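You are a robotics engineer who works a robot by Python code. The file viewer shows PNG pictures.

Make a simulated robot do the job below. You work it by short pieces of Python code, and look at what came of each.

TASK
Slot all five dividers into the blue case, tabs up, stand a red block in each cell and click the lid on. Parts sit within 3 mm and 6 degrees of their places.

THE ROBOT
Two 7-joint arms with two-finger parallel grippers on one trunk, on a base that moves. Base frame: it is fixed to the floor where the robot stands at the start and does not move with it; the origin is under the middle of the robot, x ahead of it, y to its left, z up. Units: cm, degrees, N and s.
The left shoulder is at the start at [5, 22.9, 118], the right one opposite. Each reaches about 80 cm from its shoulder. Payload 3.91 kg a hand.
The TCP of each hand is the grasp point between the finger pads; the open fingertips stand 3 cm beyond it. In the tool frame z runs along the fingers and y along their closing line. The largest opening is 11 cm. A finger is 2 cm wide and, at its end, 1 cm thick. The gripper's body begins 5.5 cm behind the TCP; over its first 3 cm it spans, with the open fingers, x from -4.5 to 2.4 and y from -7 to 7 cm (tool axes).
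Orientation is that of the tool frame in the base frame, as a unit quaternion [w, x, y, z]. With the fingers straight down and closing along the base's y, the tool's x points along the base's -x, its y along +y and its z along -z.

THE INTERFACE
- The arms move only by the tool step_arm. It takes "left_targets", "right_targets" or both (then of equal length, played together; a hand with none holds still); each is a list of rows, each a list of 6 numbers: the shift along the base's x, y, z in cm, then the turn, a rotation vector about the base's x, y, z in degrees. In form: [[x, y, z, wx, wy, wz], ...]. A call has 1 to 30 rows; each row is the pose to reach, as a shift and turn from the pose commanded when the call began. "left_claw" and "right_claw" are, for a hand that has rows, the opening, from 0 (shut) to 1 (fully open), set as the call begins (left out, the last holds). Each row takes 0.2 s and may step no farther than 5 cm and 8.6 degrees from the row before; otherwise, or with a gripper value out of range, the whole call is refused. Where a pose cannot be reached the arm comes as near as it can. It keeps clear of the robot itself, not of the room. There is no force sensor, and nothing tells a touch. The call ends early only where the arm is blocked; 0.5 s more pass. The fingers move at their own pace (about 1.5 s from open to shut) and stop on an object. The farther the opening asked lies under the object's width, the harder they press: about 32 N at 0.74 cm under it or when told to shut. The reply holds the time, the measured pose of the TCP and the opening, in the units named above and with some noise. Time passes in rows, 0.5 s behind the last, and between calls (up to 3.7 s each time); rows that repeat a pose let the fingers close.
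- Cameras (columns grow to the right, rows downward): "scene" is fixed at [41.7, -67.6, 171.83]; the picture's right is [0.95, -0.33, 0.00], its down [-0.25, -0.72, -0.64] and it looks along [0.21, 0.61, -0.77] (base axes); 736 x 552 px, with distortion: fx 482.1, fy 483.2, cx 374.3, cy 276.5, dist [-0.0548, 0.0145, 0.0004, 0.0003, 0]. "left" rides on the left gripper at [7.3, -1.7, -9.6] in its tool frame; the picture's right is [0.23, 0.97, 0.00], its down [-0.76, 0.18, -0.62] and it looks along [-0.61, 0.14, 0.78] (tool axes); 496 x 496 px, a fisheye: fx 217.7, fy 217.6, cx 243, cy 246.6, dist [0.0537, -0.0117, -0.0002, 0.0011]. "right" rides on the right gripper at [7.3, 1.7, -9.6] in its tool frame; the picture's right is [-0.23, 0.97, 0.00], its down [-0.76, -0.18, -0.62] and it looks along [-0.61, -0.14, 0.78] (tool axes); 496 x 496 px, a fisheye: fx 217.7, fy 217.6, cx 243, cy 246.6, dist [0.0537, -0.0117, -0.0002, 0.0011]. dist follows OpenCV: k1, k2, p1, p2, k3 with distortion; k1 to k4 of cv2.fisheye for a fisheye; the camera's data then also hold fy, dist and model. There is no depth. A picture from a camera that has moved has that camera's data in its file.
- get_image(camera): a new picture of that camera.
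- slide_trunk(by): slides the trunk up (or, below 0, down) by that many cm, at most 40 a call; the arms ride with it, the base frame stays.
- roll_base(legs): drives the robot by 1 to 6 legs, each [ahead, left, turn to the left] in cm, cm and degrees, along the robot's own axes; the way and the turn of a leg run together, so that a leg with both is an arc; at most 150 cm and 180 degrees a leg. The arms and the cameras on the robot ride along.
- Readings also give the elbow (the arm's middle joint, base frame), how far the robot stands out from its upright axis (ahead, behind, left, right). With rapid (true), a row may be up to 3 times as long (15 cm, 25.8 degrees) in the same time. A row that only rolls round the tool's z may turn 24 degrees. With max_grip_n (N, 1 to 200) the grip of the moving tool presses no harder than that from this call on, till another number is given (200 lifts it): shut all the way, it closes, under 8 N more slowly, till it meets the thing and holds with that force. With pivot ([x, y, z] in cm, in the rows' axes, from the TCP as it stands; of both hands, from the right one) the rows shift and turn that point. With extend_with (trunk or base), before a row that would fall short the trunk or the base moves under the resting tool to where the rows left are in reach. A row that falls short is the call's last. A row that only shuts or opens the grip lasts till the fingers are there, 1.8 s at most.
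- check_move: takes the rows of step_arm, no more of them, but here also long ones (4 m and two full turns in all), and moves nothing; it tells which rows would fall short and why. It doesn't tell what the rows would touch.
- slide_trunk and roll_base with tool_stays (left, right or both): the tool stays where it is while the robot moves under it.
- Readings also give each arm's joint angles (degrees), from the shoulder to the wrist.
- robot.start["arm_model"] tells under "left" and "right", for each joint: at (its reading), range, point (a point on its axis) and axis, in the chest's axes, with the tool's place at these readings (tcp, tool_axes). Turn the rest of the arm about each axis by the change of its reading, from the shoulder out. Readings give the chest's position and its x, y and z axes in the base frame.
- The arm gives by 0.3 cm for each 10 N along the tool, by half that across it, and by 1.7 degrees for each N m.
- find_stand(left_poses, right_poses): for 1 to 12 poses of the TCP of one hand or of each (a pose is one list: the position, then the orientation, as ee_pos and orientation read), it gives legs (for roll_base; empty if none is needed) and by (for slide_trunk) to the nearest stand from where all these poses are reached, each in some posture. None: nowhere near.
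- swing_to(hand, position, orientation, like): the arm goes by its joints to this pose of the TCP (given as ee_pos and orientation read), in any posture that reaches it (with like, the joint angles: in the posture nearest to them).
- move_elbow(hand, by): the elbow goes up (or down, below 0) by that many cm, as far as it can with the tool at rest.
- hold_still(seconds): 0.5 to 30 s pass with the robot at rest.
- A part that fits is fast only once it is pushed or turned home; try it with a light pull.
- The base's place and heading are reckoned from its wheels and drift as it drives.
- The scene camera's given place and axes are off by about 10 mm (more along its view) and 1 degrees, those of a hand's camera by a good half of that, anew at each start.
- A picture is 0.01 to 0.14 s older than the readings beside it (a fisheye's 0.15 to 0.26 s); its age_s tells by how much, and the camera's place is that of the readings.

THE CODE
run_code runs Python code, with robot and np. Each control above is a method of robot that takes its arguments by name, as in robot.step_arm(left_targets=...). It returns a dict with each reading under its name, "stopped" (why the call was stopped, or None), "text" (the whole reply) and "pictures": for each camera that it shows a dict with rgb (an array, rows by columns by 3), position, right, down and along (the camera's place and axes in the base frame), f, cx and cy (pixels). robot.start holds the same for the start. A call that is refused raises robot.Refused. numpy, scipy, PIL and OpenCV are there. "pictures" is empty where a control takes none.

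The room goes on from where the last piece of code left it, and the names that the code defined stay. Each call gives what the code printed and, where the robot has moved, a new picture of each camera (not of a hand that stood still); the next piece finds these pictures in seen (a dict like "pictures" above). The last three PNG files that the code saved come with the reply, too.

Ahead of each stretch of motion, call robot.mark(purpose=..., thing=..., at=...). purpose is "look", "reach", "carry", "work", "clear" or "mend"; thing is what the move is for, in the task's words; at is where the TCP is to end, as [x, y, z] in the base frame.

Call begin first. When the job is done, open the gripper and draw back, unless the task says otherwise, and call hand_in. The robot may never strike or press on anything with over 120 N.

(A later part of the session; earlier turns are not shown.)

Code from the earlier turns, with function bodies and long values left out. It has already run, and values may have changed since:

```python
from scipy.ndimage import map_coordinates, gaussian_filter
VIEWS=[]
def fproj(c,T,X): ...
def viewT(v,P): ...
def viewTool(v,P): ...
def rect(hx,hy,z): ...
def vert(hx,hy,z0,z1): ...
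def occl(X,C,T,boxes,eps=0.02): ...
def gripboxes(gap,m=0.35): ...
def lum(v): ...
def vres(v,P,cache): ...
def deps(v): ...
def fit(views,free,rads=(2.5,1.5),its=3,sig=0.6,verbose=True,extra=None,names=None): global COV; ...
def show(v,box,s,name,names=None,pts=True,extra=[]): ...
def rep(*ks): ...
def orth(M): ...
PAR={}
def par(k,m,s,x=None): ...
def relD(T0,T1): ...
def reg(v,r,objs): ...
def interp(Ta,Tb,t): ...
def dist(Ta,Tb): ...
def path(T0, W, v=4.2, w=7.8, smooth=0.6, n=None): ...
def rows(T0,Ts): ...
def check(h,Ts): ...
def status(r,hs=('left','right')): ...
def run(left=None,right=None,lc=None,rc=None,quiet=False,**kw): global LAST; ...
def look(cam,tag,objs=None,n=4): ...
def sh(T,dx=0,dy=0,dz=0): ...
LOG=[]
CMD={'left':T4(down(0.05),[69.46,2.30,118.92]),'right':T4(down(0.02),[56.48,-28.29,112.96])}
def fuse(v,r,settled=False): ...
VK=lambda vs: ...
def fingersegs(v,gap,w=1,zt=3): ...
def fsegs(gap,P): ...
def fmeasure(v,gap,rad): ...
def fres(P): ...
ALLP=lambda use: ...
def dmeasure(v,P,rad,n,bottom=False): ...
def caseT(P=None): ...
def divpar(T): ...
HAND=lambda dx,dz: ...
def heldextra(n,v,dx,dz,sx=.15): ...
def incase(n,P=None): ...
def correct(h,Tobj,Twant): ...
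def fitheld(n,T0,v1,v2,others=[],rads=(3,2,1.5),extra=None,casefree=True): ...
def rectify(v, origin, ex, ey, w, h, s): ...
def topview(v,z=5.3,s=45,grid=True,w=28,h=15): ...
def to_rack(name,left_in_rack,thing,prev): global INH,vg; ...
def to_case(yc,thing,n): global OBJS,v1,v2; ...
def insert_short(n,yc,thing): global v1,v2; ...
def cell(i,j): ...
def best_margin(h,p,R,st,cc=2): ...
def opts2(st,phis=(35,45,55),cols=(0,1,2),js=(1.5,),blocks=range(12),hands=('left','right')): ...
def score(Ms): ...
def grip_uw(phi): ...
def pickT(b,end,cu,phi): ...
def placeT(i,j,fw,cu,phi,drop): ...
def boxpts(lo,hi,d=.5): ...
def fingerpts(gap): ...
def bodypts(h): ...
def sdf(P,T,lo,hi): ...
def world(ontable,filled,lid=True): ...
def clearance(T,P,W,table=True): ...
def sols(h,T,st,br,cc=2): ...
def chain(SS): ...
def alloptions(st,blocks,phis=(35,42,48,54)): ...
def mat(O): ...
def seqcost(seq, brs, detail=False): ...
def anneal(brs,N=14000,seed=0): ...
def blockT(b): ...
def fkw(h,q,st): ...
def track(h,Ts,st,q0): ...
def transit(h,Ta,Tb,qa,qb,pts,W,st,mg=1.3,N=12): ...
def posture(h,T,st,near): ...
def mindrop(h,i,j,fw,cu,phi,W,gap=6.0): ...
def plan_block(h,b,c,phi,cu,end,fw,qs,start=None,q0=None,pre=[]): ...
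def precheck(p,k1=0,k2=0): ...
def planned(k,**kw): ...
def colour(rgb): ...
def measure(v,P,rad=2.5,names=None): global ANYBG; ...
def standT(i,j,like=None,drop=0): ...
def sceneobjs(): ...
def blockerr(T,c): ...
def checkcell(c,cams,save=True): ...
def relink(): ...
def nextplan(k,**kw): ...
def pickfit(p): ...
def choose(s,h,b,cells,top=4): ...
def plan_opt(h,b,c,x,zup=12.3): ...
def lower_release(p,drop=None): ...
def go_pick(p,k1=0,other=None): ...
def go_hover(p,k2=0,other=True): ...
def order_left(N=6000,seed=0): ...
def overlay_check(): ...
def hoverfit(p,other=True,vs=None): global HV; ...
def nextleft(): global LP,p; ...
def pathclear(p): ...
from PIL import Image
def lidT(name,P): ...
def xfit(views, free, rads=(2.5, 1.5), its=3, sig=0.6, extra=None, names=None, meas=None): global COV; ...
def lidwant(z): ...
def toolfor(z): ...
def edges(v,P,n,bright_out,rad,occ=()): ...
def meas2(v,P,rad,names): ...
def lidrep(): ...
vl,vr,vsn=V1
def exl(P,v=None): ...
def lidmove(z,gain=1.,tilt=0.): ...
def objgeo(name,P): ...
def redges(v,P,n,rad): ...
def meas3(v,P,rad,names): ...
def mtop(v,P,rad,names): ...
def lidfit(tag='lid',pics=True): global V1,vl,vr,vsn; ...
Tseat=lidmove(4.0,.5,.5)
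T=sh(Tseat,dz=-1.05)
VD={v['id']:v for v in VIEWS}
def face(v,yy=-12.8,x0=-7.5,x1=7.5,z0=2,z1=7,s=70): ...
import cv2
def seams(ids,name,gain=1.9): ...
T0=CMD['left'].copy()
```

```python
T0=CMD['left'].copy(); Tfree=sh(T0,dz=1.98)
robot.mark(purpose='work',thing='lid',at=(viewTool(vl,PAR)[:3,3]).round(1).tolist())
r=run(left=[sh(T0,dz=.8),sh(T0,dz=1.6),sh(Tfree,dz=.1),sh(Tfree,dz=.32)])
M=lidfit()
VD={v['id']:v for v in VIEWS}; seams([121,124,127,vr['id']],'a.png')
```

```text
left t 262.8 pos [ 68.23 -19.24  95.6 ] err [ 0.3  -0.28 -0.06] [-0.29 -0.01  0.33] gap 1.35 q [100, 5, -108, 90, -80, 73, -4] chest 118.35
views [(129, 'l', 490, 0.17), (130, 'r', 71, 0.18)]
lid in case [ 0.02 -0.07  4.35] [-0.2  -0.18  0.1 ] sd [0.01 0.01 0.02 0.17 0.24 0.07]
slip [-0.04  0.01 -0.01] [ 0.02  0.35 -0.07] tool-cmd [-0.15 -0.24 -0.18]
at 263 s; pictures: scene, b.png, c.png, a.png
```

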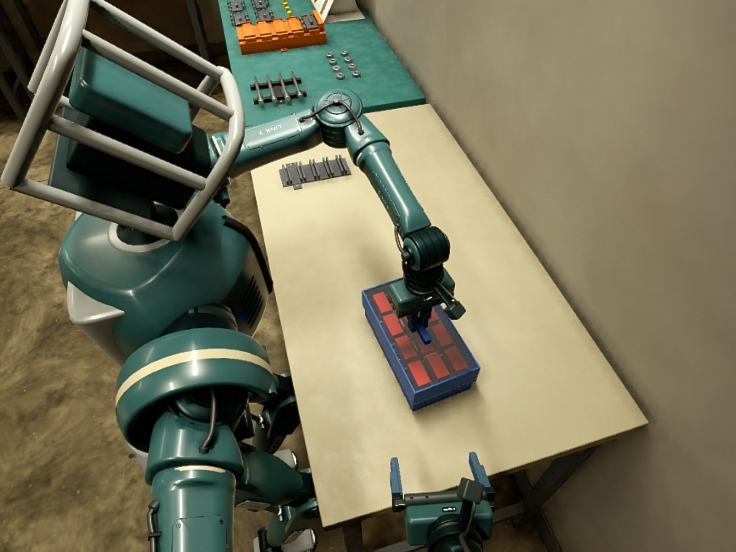

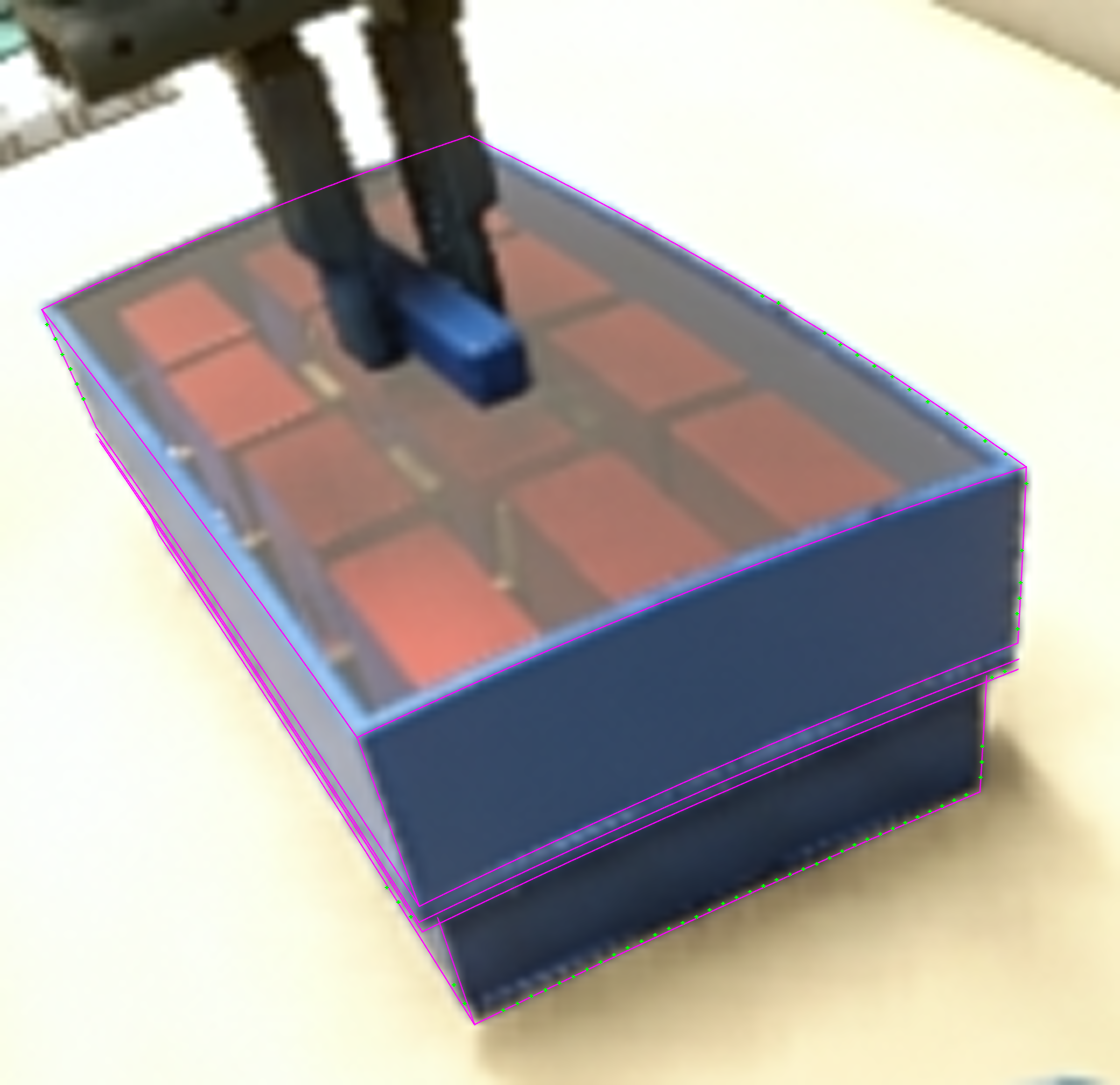

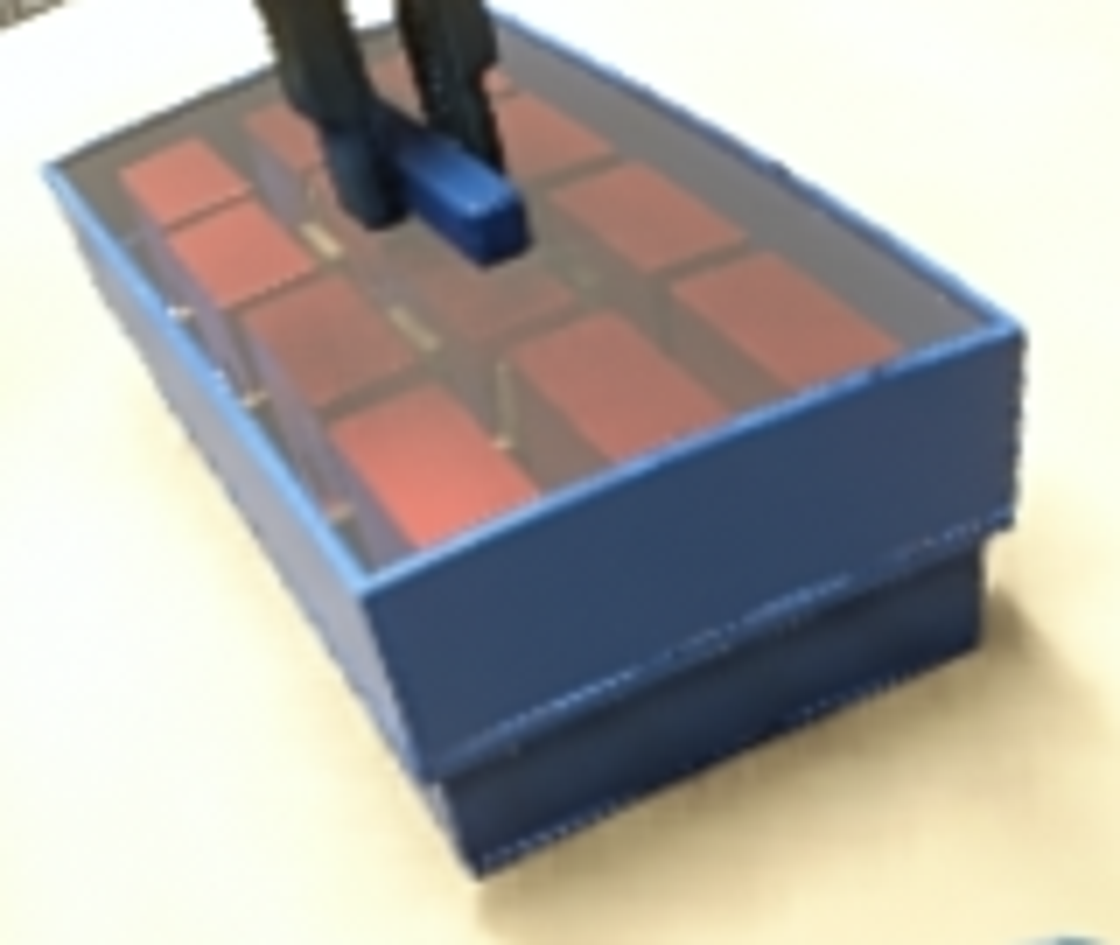

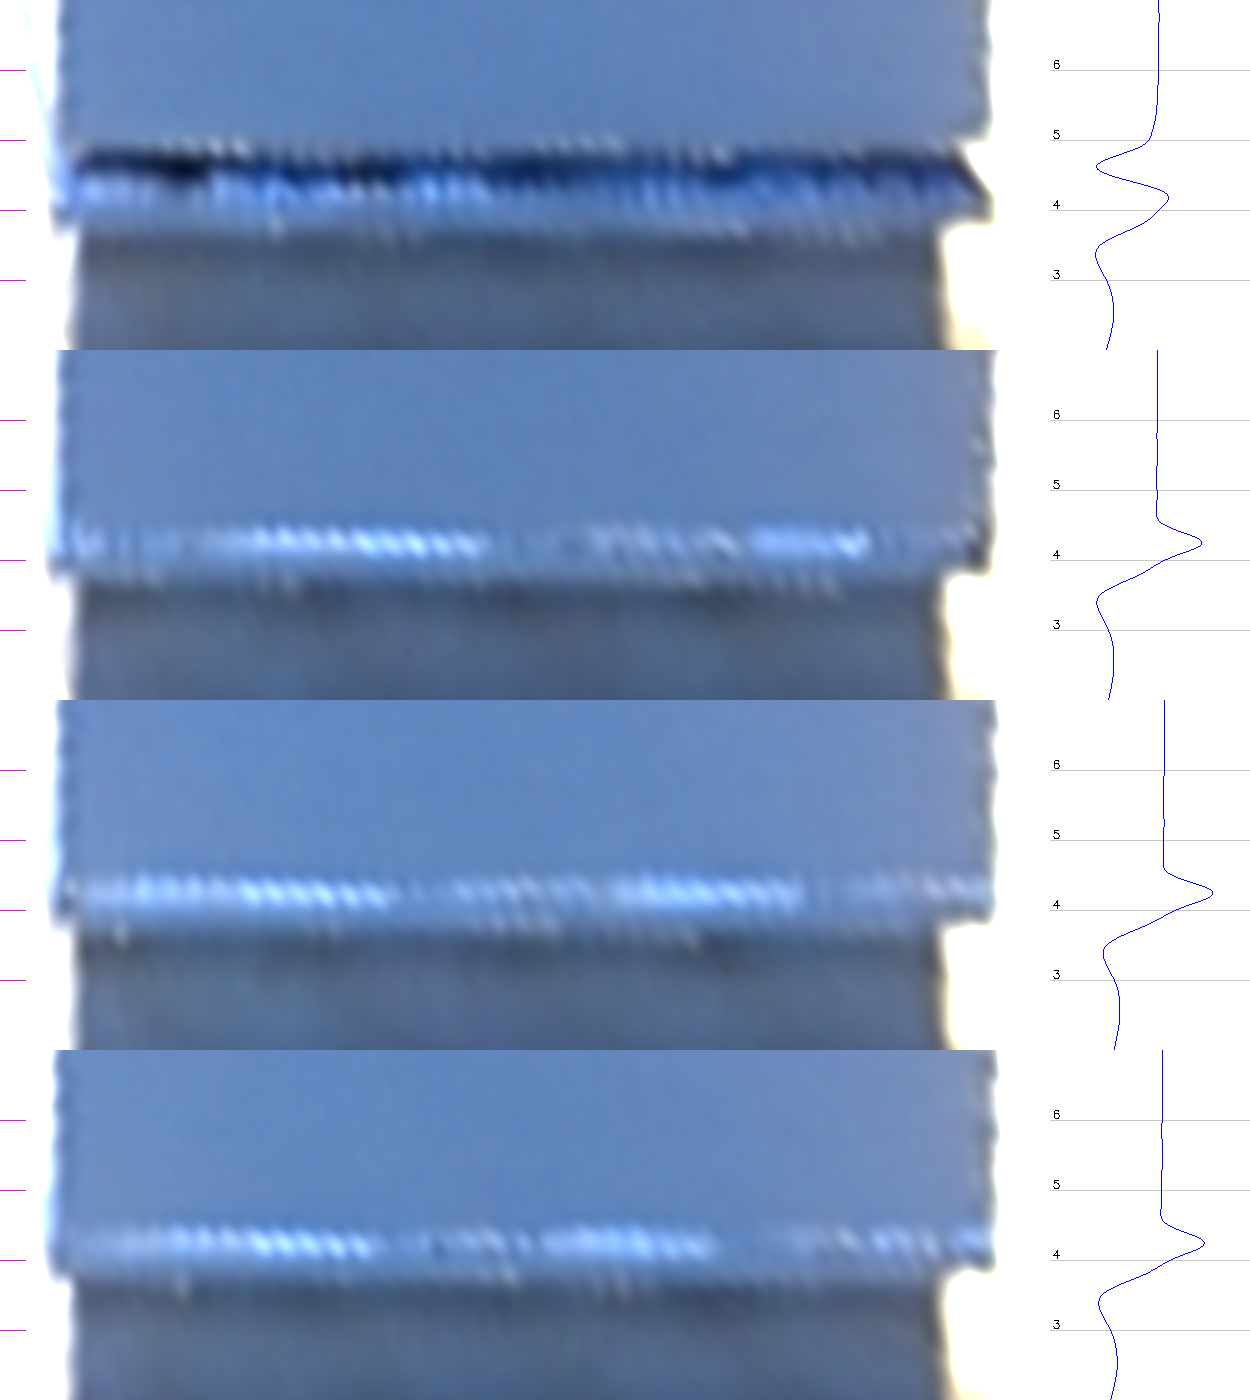

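```python
r=run(left=[sh(Tfree,dz=.55),sh(Tfree,dz=.75)])
M=lidfit(pics=False); rep('v%d'%vl['id'],'v%d'%vr['id'])
VD={v['id']:v for v in VIEWS}; seams([121,130,vr['id']],'a.png')
Image.fromarray(np.hstack([VD[130]['rgb'][100:195,215:335],vr['rgb'][100:195,215:335]])).resize((240*6,95*6),Image.BICUBIC).save('c.png')
```

```text
left t 263.7 pos [ 68.25 -19.12  96.27] err [ 0.32 -0.16  0.18] [-0.23  0.4   0.01] gap 1.35 q [100, 6, -107, 90, -79, 74, -5] chest 118.4
views [(132, 'l', 516, 0.16), (133, 'r', 78, 0.16)]
lid in case [-0.04  0.    4.94] [-0.17  0.28 -0.17] sd [0.01 0.01 0.02 0.16 0.23 0.07]
slip [-0.03  0.01 -0.02] [ 0.03  0.46 -0.09] tool-cmd [-0.18 -0.17 -0.01]
v132 [-0.03, 0.52, 0.15, 0.34, -0.07, 0.0] +- [0.01, 0.01, 0.01, 0.08, 0.07, 0.03]
v133 [0.16, -0.4, -0.19, -0.07, -0.03, 0.12] +- [0.05, 0.05, 0.07, 0.09, 0.09, 0.09]
at 264 s; pictures: scene, left, a.png, c.png
```

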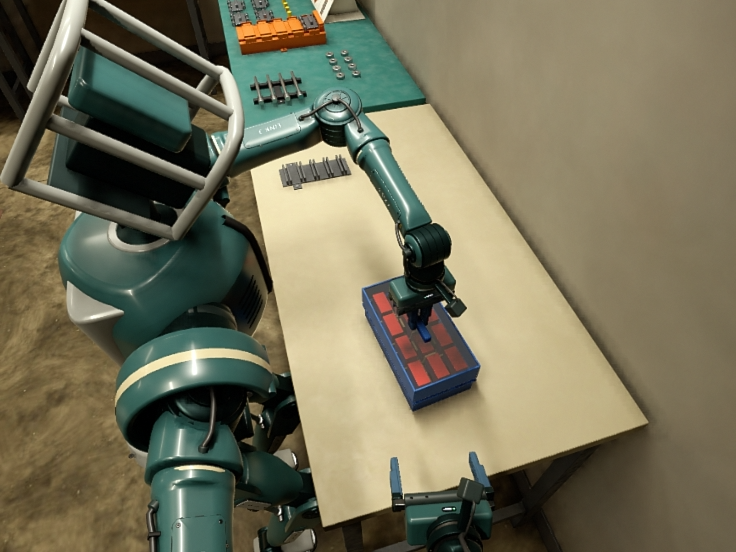

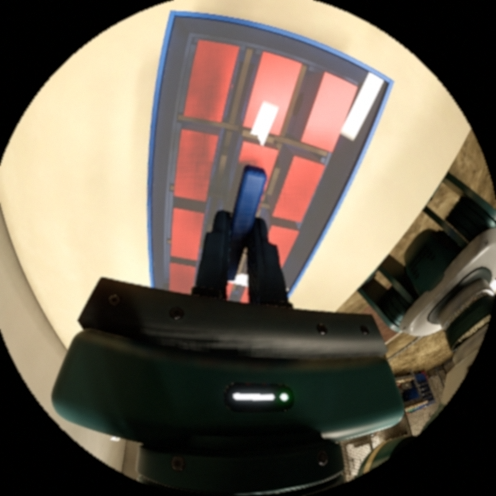

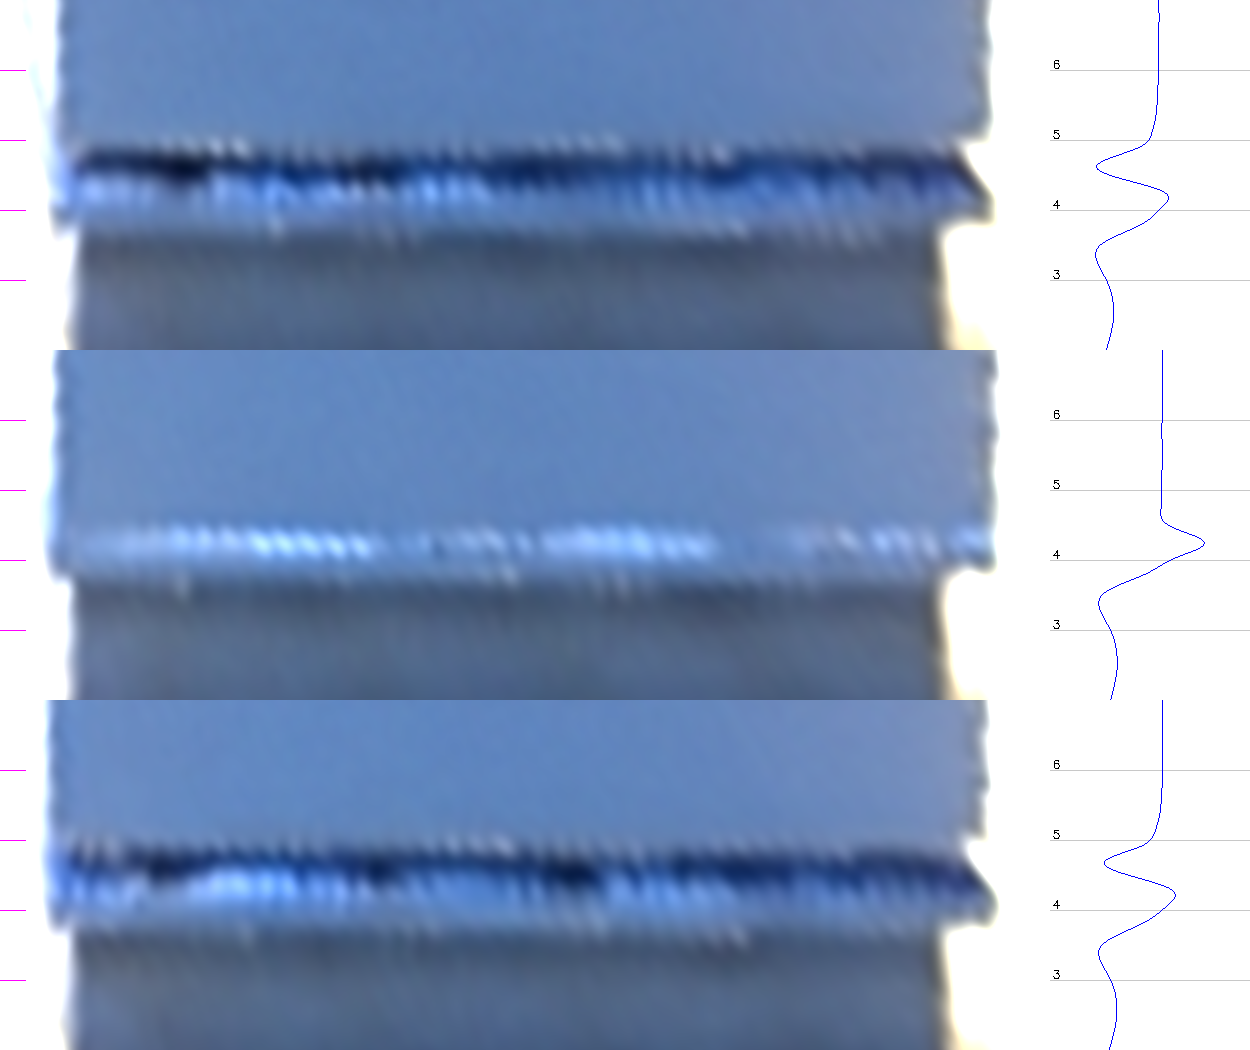

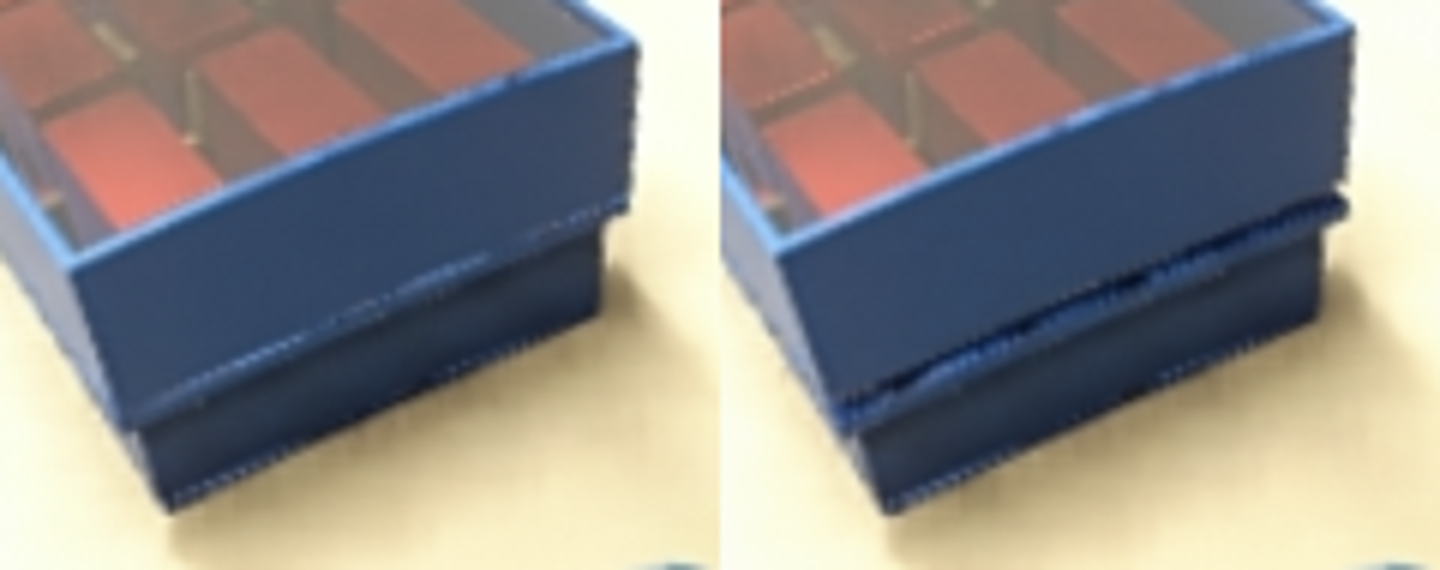

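```python
def shift(a,b,box):
    x0,y0,x1,y1=box; A=cv2.GaussianBlur(lum(a)[y0:y1,x0:x1],(0,0),1.0); B_=cv2.GaussianBlur(lum(b)[y0:y1,x0:x1],(0,0),1.0)
    W=np.eye(2,3,dtype=np.float32); cc,W=cv2.findTransformECC(A,B_,W,cv2.MOTION_TRANSLATION,(3,100,1e-7),None,1); return W[:,2].round(2)
lab=['hover 6.5','5.6','4.77','press 1.39','press 1.98','pull .32','pull .75']
for l,i in zip(lab,[116,119,122,125,128,131,134]):
    print('%-11s'%l,'head',shift(VD[122],VD[i],(0,0,130,200)),'r.hand',shift(VD[122],VD[i],(385,450,500,540)),'r.shoulder',shift(VD[122],VD[i],(110,320,270,540)),'table corner',shift(VD[122],VD[i],(600,380,680,460)),'case foot',shift(VD[122],VD[i],(408,398,432,416)),'right cam bg',shift(VD[121],VD[i-1],(60,60,170,150)))
for l in LOG[-8:]: print(l[0],l[1]['left'][:3,3],l[2]['left'][:3,3],l[3]['left'],l[4],np.round(l[5][0],4))
```

```text
hover 6.5   head [ 0.12 -0.02] r.hand [ 0.02 -0.02] r.shoulder [ 0.05 -0.04] table corner [ 0.02 -0.  ] case foot [0.08 0.03] right cam bg [-0.05 -0.07]
5.6         head [ 0.12 -0.  ] r.hand [ 0.01 -0.01] r.shoulder [ 0.04 -0.04] table corner [ 0.03 -0.01] case foot [ 0.09 -0.01] right cam bg [-0.01 -0.12]
4.77        head [-0.  0.] r.hand [-0. -0.] r.shoulder [ 0. -0.] table corner [ 0. -0.] case foot [ 0. -0.] right cam bg [ 0. -0.]
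press 1.39  head [-3.33 -0.21] r.hand [-1.14  0.06] r.shoulder [-2.05 -0.13] table corner [0.03 0.  ] case foot [0.11 0.07] right cam bg [ 0.1  -0.28]
press 1.98  head [-4.31 -0.16] r.hand [-1.52  0.04] r.shoulder [-2.68 -0.16] table corner [-0.    0.01] case foot [0.14 0.07] right cam bg [ 0.2  -0.39]
pull .32    head [0.66 0.79] r.hand [0.   0.32] r.shoulder [0.34 0.59] table corner [0. 0.] case foot [0.04 0.09] right cam bg [ 0.04 -0.05]
pull .75    head [-0.17  0.02] r.hand [-0.14  0.16] r.shoulder [-0.11  0.14] table corner [ 0.02 -0.01] case foot [-0.04 -0.11] right cam bg [ 0.16 -0.14]
254.1 [58.7  13.26 91.32] [58.96 13.18 91.47] [101.6, 70.7, -121.4, 130.3, -100.5, 72.3, -30.7] [26.31, -14.83, 118.65] [ 1. -0.  0.]
258.0 [ 67.94 -19.19  97.48] [ 68.14 -19.4   97.63] [101.4, 5.2, -106.6, 89.7, -77.9, 75.0, -5.3] [26.38, -14.87, 118.27] [ 1. -0. -0.]
258.7 [ 67.97 -18.93  96.62] [ 68.27 -19.13  96.59] [100.7, 5.6, -107.3, 90.1, -78.7, 74.2, -4.7] [26.38, -14.87, 118.27] [ 1. -0. -0.]
259.8 [ 67.95 -18.94  95.79] [ 68.24 -19.16  95.91] [99.9, 5.4, -107.8, 90.0, -79.5, 73.4, -4.6] [26.38, -14.88, 118.27] [ 1. -0. -0.]
261.2 [ 67.93 -18.96  93.96] [ 68.24 -19.24  95.61] [99.4, 5.0, -108.0, 89.3, -79.9, 73.3, -4.8] [26.14, -14.77, 118.48] [ 1. -0.  0.]
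261.8 [ 67.93 -18.96  93.36] [ 68.23 -19.24  95.6 ] [99.3, 5.0, -108.1, 89.5, -80.3, 73.1, -4.6] [26.09, -14.75, 118.48] [ 1. -0.  0.]
262.8 [ 67.93 -18.96  95.66] [ 68.23 -19.24  95.6 ] [99.7, 5.4, -107.9, 90.3, -80.3, 73.1, -4.2] [26.38, -14.81, 118.35] [ 1. -0. -0.]
263.7 [ 67.93 -18.96  96.09] [ 68.25 -19.12  96.27] [100.0, 5.6, -107.3, 90.0, -79.4, 73.8, -5.0] [26.35, -14.79, 118.4] [ 1. -0. -0.]
at 264 s; pictures: none, as the robot has not moved
```

```python
T0=CMD['left'].copy(); Th=T0.copy(); Th[:3,3]=[67.95,-18.96,96.62]; Tu=sh(Th,dz=2.8)
robot.mark(purpose='mend',thing='lid',at=sh(Th,dz=-1.28)[:3,3].round(1).tolist())
run(left=[sh(T0,dz=.6),sh(Th,dz=1.3),sh(Th,dz=2.4),Tu,sh(Th,dz=2.2),sh(Th,dz=1.2),sh(Th,dz=.4),Th])
M=lidfit()
```

```text
left t 265.6 pos [ 68.21 -19.15  96.74] err [ 0.26 -0.19  0.12] [-0.06  0.24  0.25] gap 1.35 q [101, 5, -108, 90, -78, 74, -5] chest 118.38
views [(135, 'l', 510, 0.17), (136, 'r', 95, 0.17)]
lid in case [-0.02  0.01  5.57] [-0.04 -0.05  0.1 ] sd [0.01 0.01 0.02 0.17 0.24 0.07]
slip [-0.03  0.01 -0.01] [-0.02  0.24 -0.07] tool-cmd [-0.19 -0.19  0.09]
at 266 s; pictures: scene, left, a.png, b.png, c.png
```

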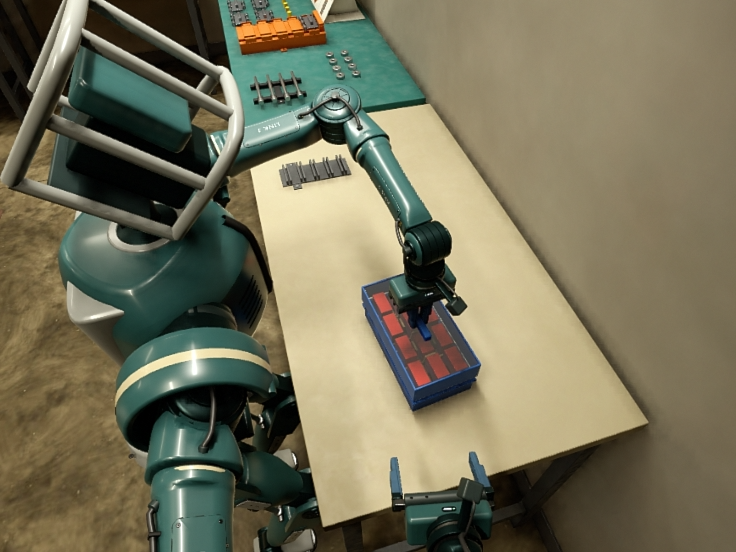

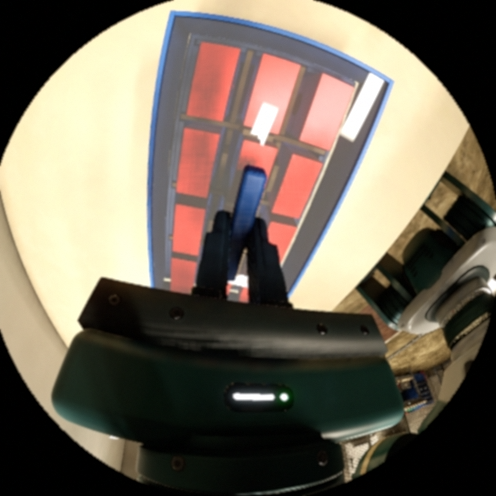

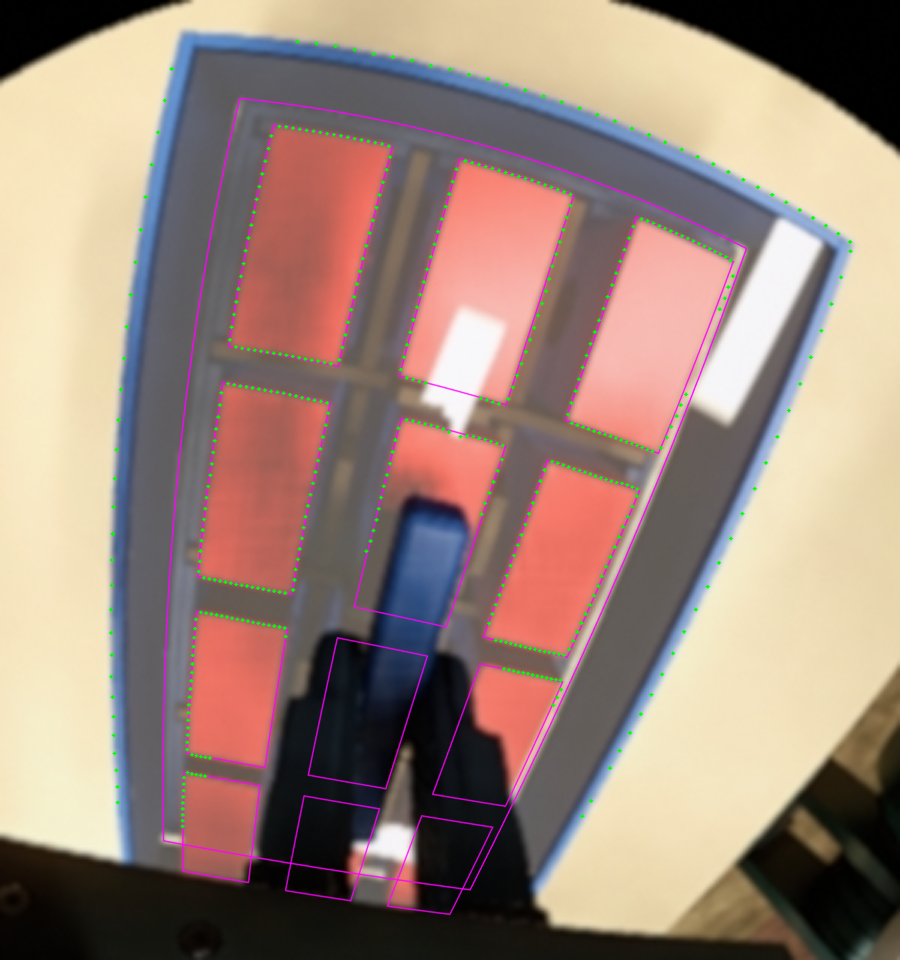

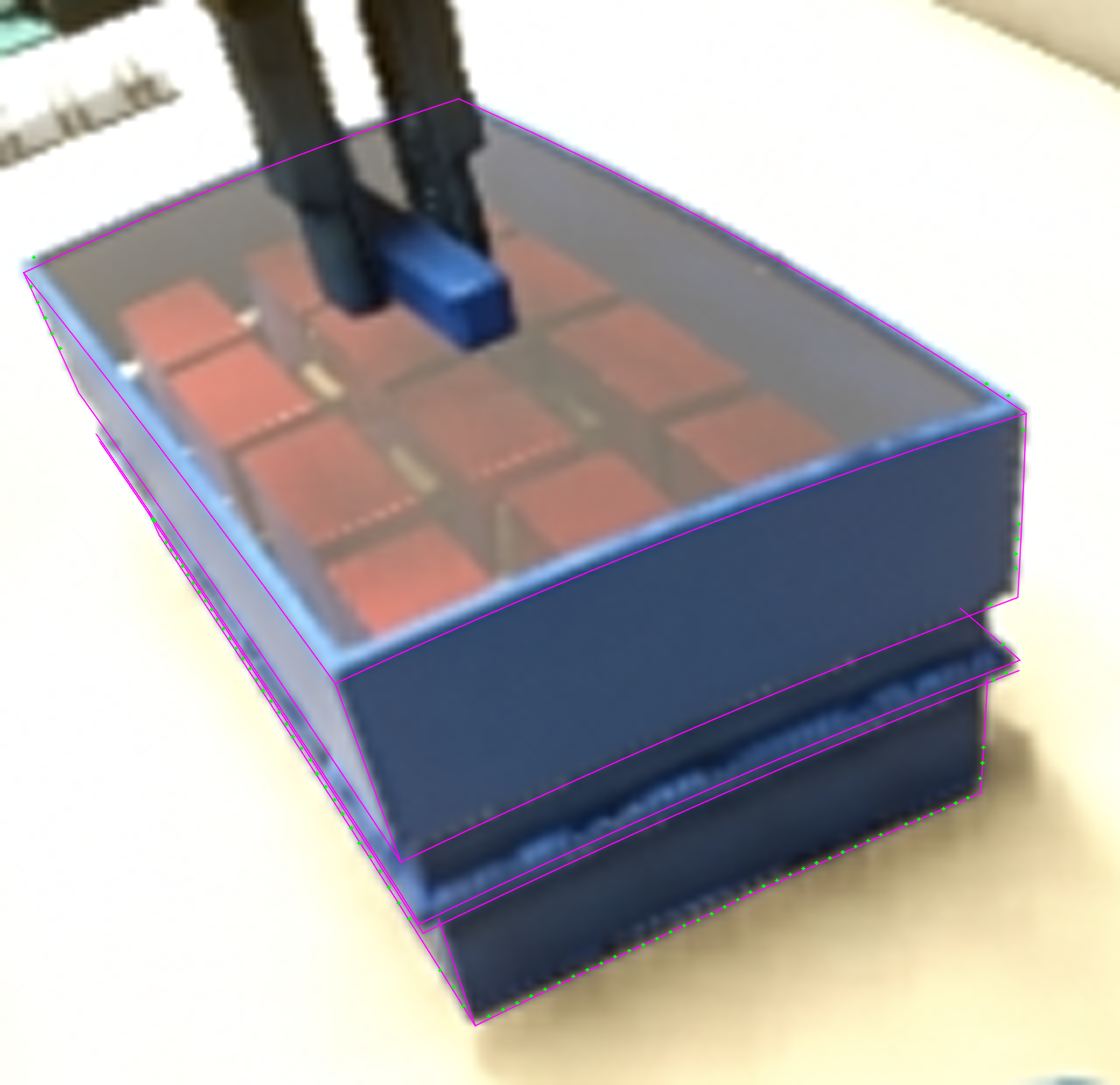

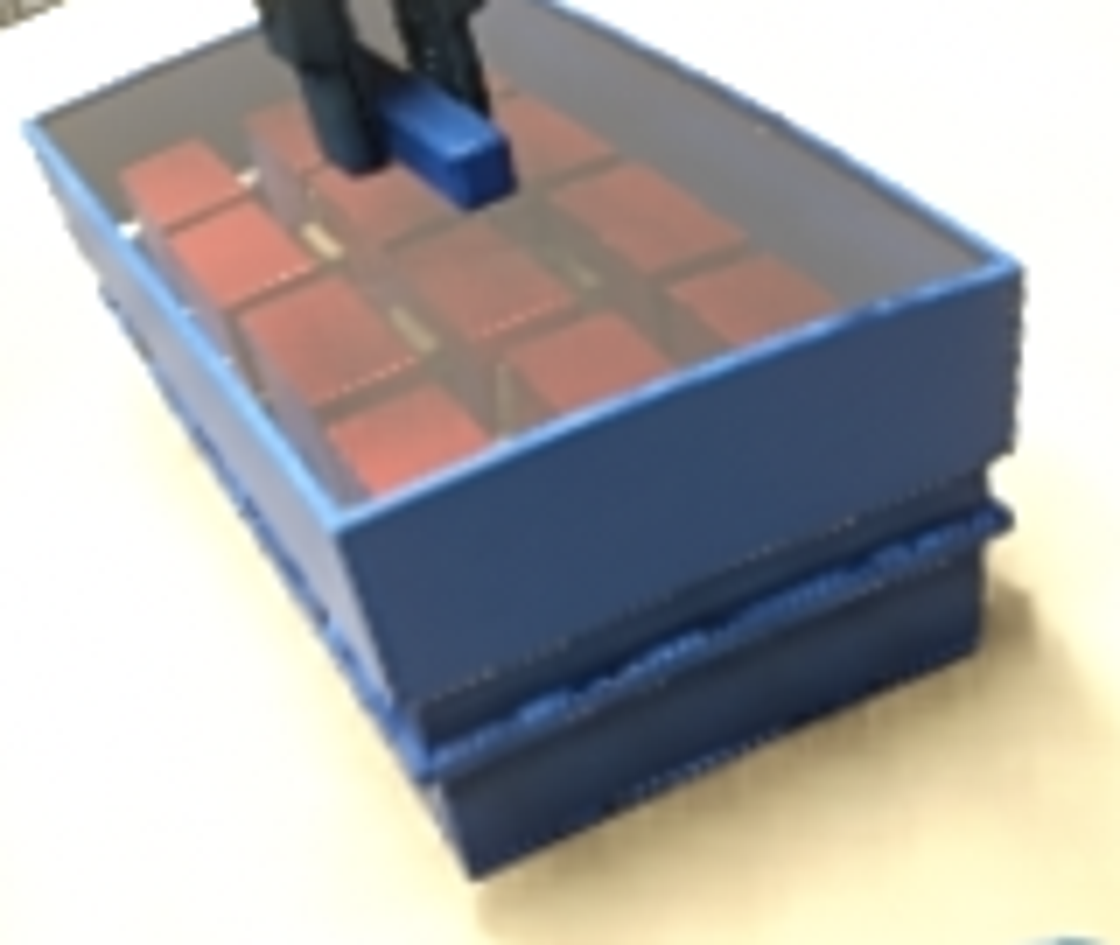

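```python
T0=CMD['left'].copy(); Ts=T0.copy(); Ts[:3,3]=[67.96,-18.98,95.34]
r=run(left=[interp(T0,Ts,t) for t in(.25,.5,.75,1)])
M=lidfit(pics=False)
assert M[2,3]<4.9
robot.mark(purpose='work',thing='lid',at=Ts[:3,3].round(1).tolist())
r=run(left=[sh(Ts,dz=-d) for d in(.4,.8,1.25,1.7)])
M=lidfit()
VD={v['id']:v for v in VIEWS}; seams([127,vr['id']-3,vr['id']],'a.png')
for i in(vsn['id']-6,vsn['id']-3,vsn['id']): print('head',shift(VD[122],VD[i],(0,0,130,200)))
```

```text
left t 266.5 pos [ 68.25 -19.08  95.69] err [ 0.29 -0.1   0.35] [-0.22  0.08  0.25] gap 1.35 q [100, 5, -108, 90, -80, 73, -5] chest 118.48
views [(138, 'l', 496, 0.17), (139, 'r', 74, 0.16)]
lid in case [ 0.05 -0.03  4.49] [-0.19 -0.17  0.01] sd [0.01 0.01 0.02 0.16 0.23 0.07]
slip [-0.03  0.01 -0.02] [ 0.    0.3  -0.09] tool-cmd [-0.15 -0.18  0.29]
left t 267.6 pos [ 68.16 -19.11  95.61] err [ 0.2  -0.13  1.97] [-0.29 -0.01  0.25] gap 1.35 q [100, 5, -108, 89, -80, 73, -5] chest 118.47
views [(141, 'l', 493, 0.17), (142, 'r', 58, 0.2)]
lid in case [ 0.02 -0.07  4.34] [-0.19 -0.16  0.01] sd [0.01 0.01 0.02 0.16 0.24 0.07]
slip [-0.03  0.01 -0.01] [ 0.03  0.33 -0.1 ] tool-cmd [-0.18 -0.22  1.84]
head [0.02 0.18]
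head [-0.13  0.21]
head [-4.16 -0.23]
at 268 s; pictures: scene, left, b.png, c.png, a.png
```

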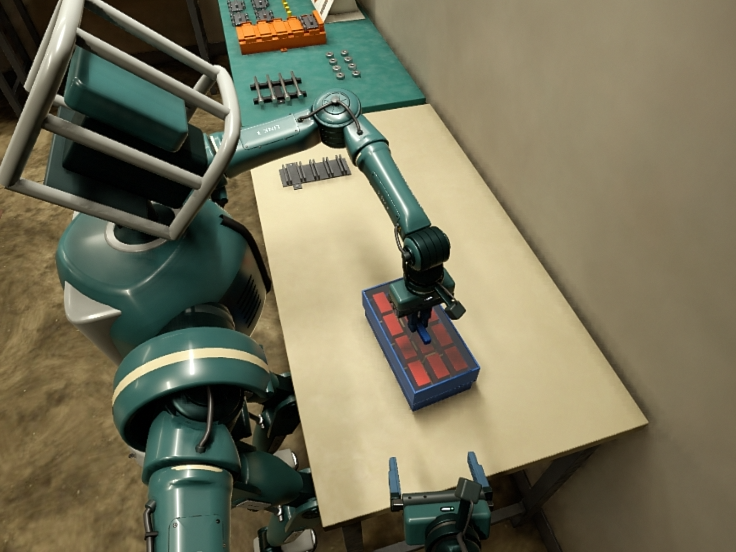

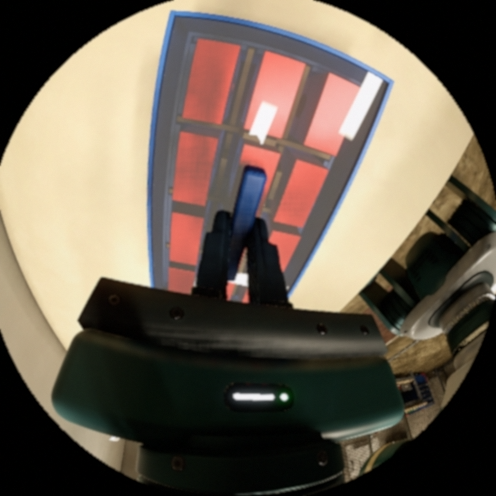

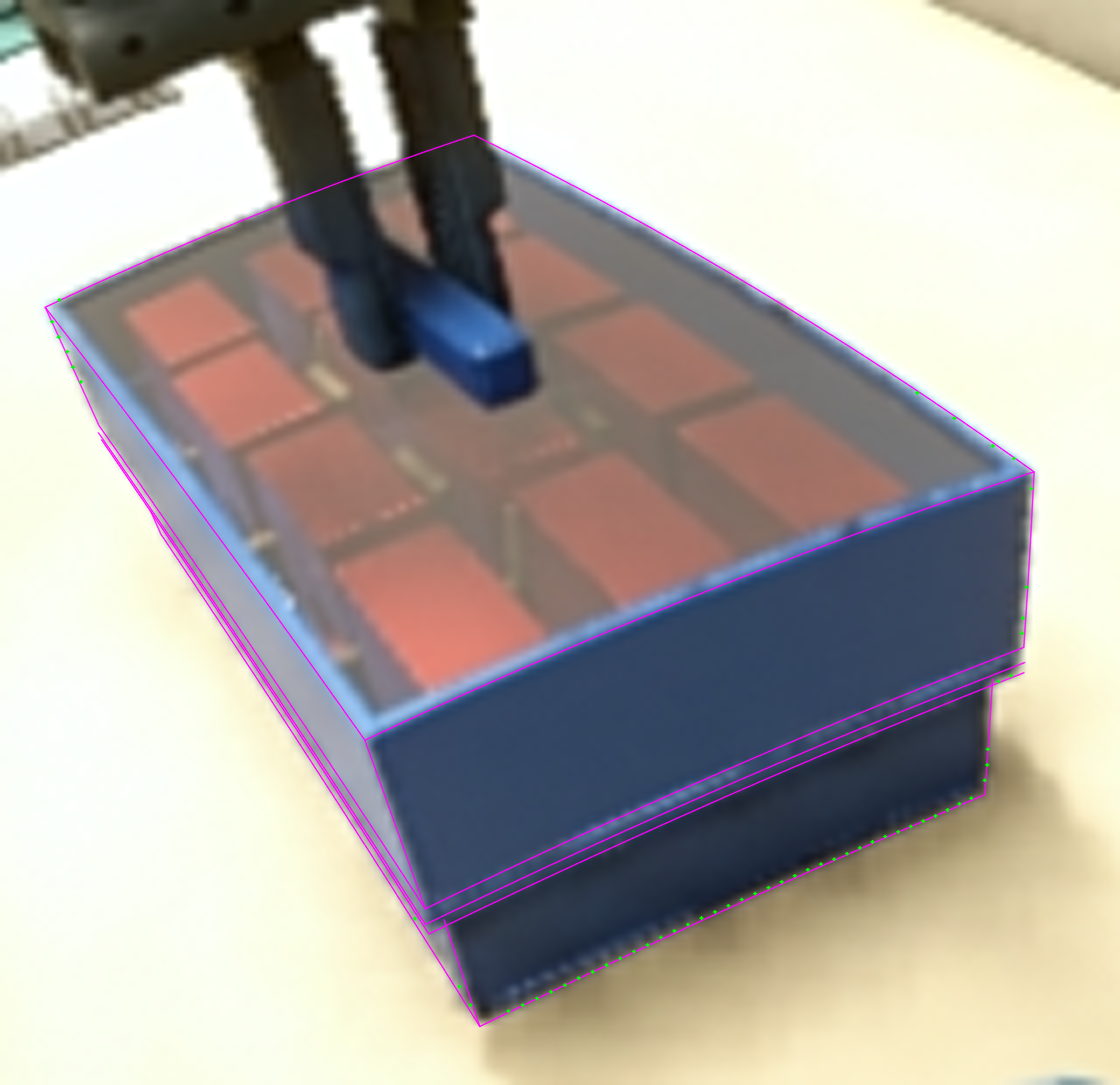

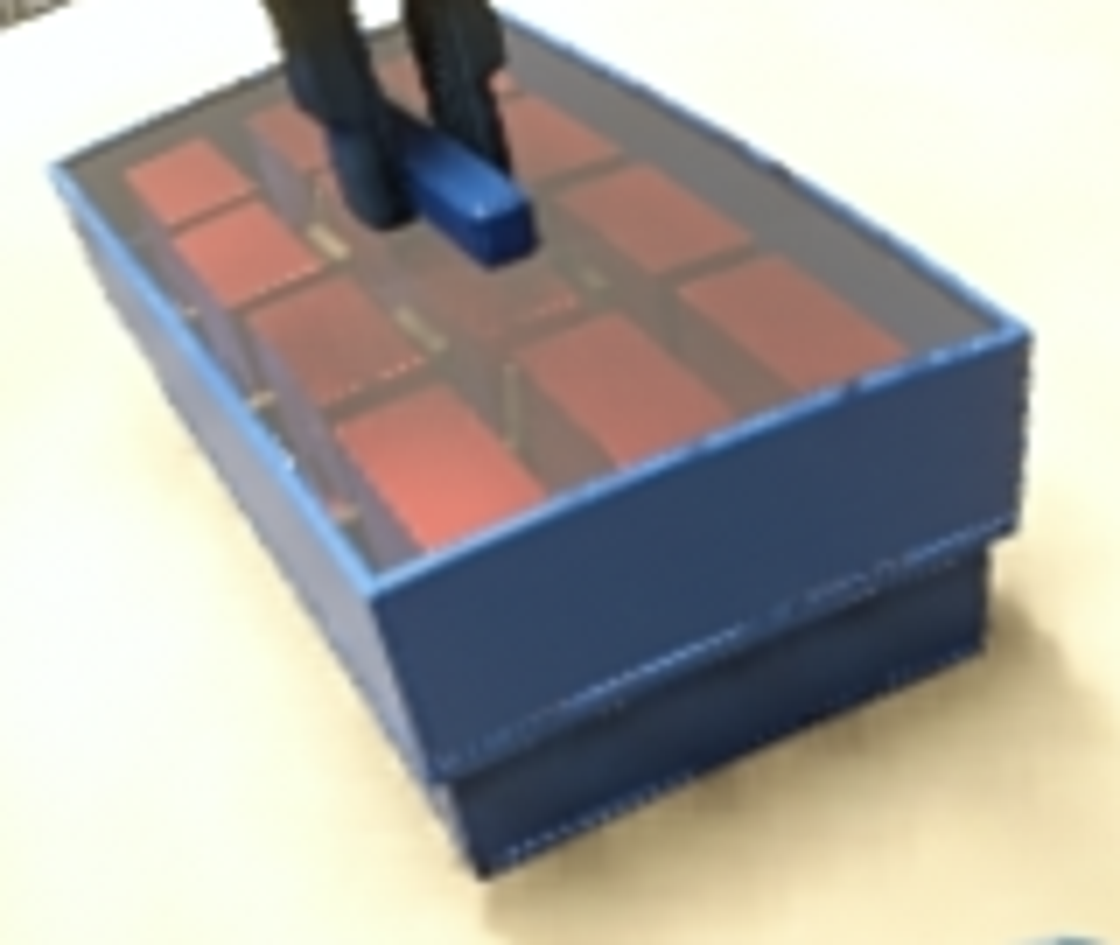

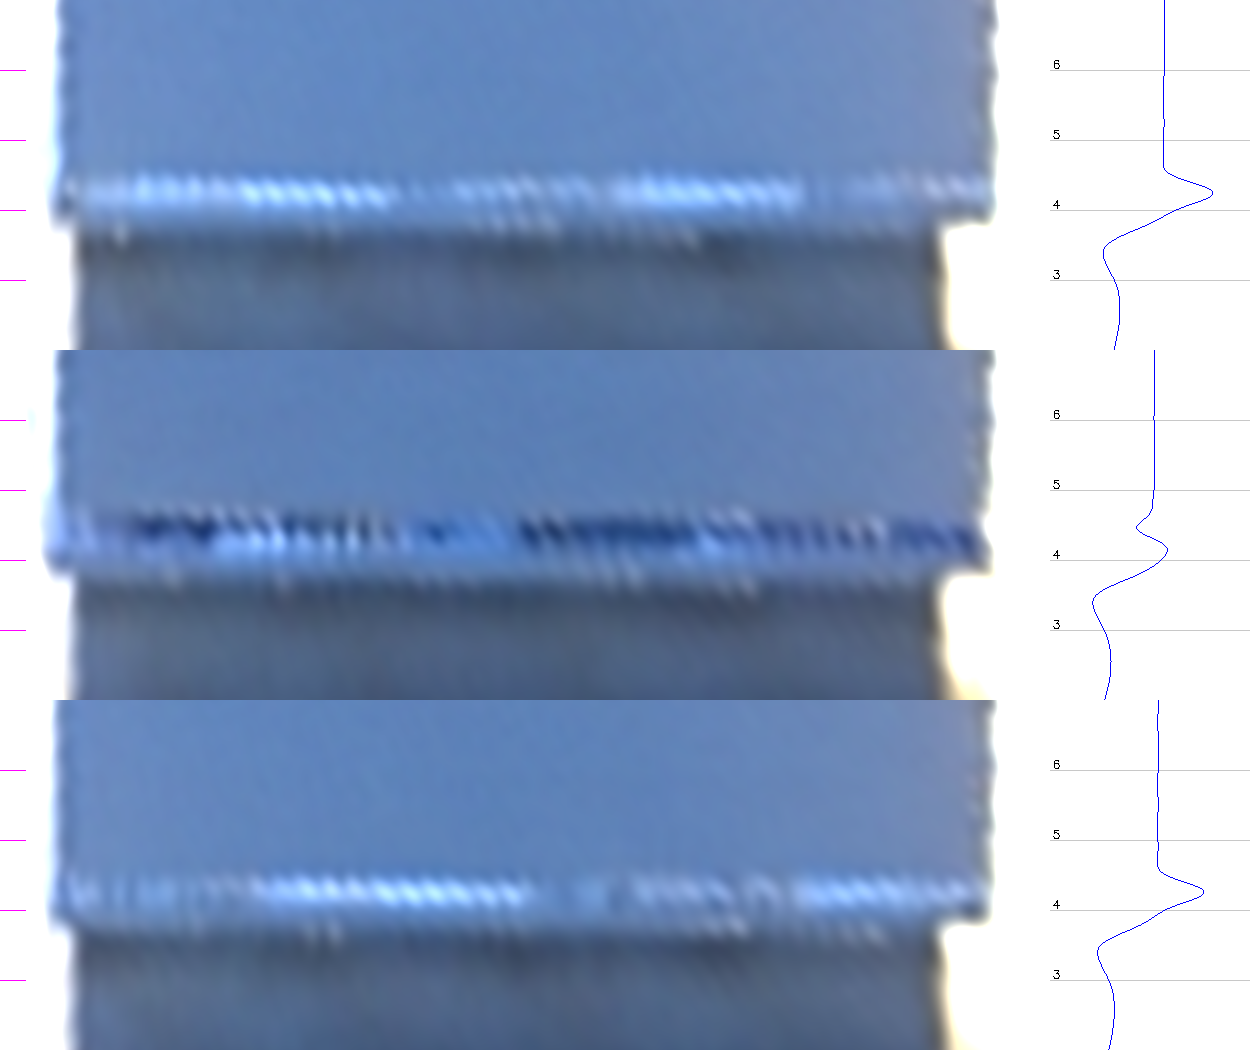

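```python
robot.mark(purpose='work',thing='lid',at=Ts[:3,3].round(1).tolist())
r=run(left=[sh(Ts,dz=d) for d in(-1.0,-.35,.05,.28)])
M=lidfit(pics=False)
VD={v['id']:v for v in VIEWS}; seams([139,142,vr['id']],'a.png')
print('head',shift(VD[122],vsn,(0,0,130,200)))
```

```text
left t 268.6 pos [ 68.16 -19.11  95.61] err [ 0.2  -0.13 -0.01] [-0.29 -0.01  0.25] gap 1.35 q [100, 5, -108, 90, -80, 73, -4] chest 118.3
views [(144, 'l', 493, 0.16), (145, 'r', 61, 0.15)]
lid in case [ 0.03 -0.07  4.34] [-0.21 -0.13 -0.  ] sd [0.01 0.01 0.02 0.16 0.24 0.07]
slip [-0.03  0.01 -0.02] [ 0.    0.39 -0.11] tool-cmd [-0.18 -0.22 -0.14]
head [0.28 0.81]
at 269 s; pictures: scene, a.png
```

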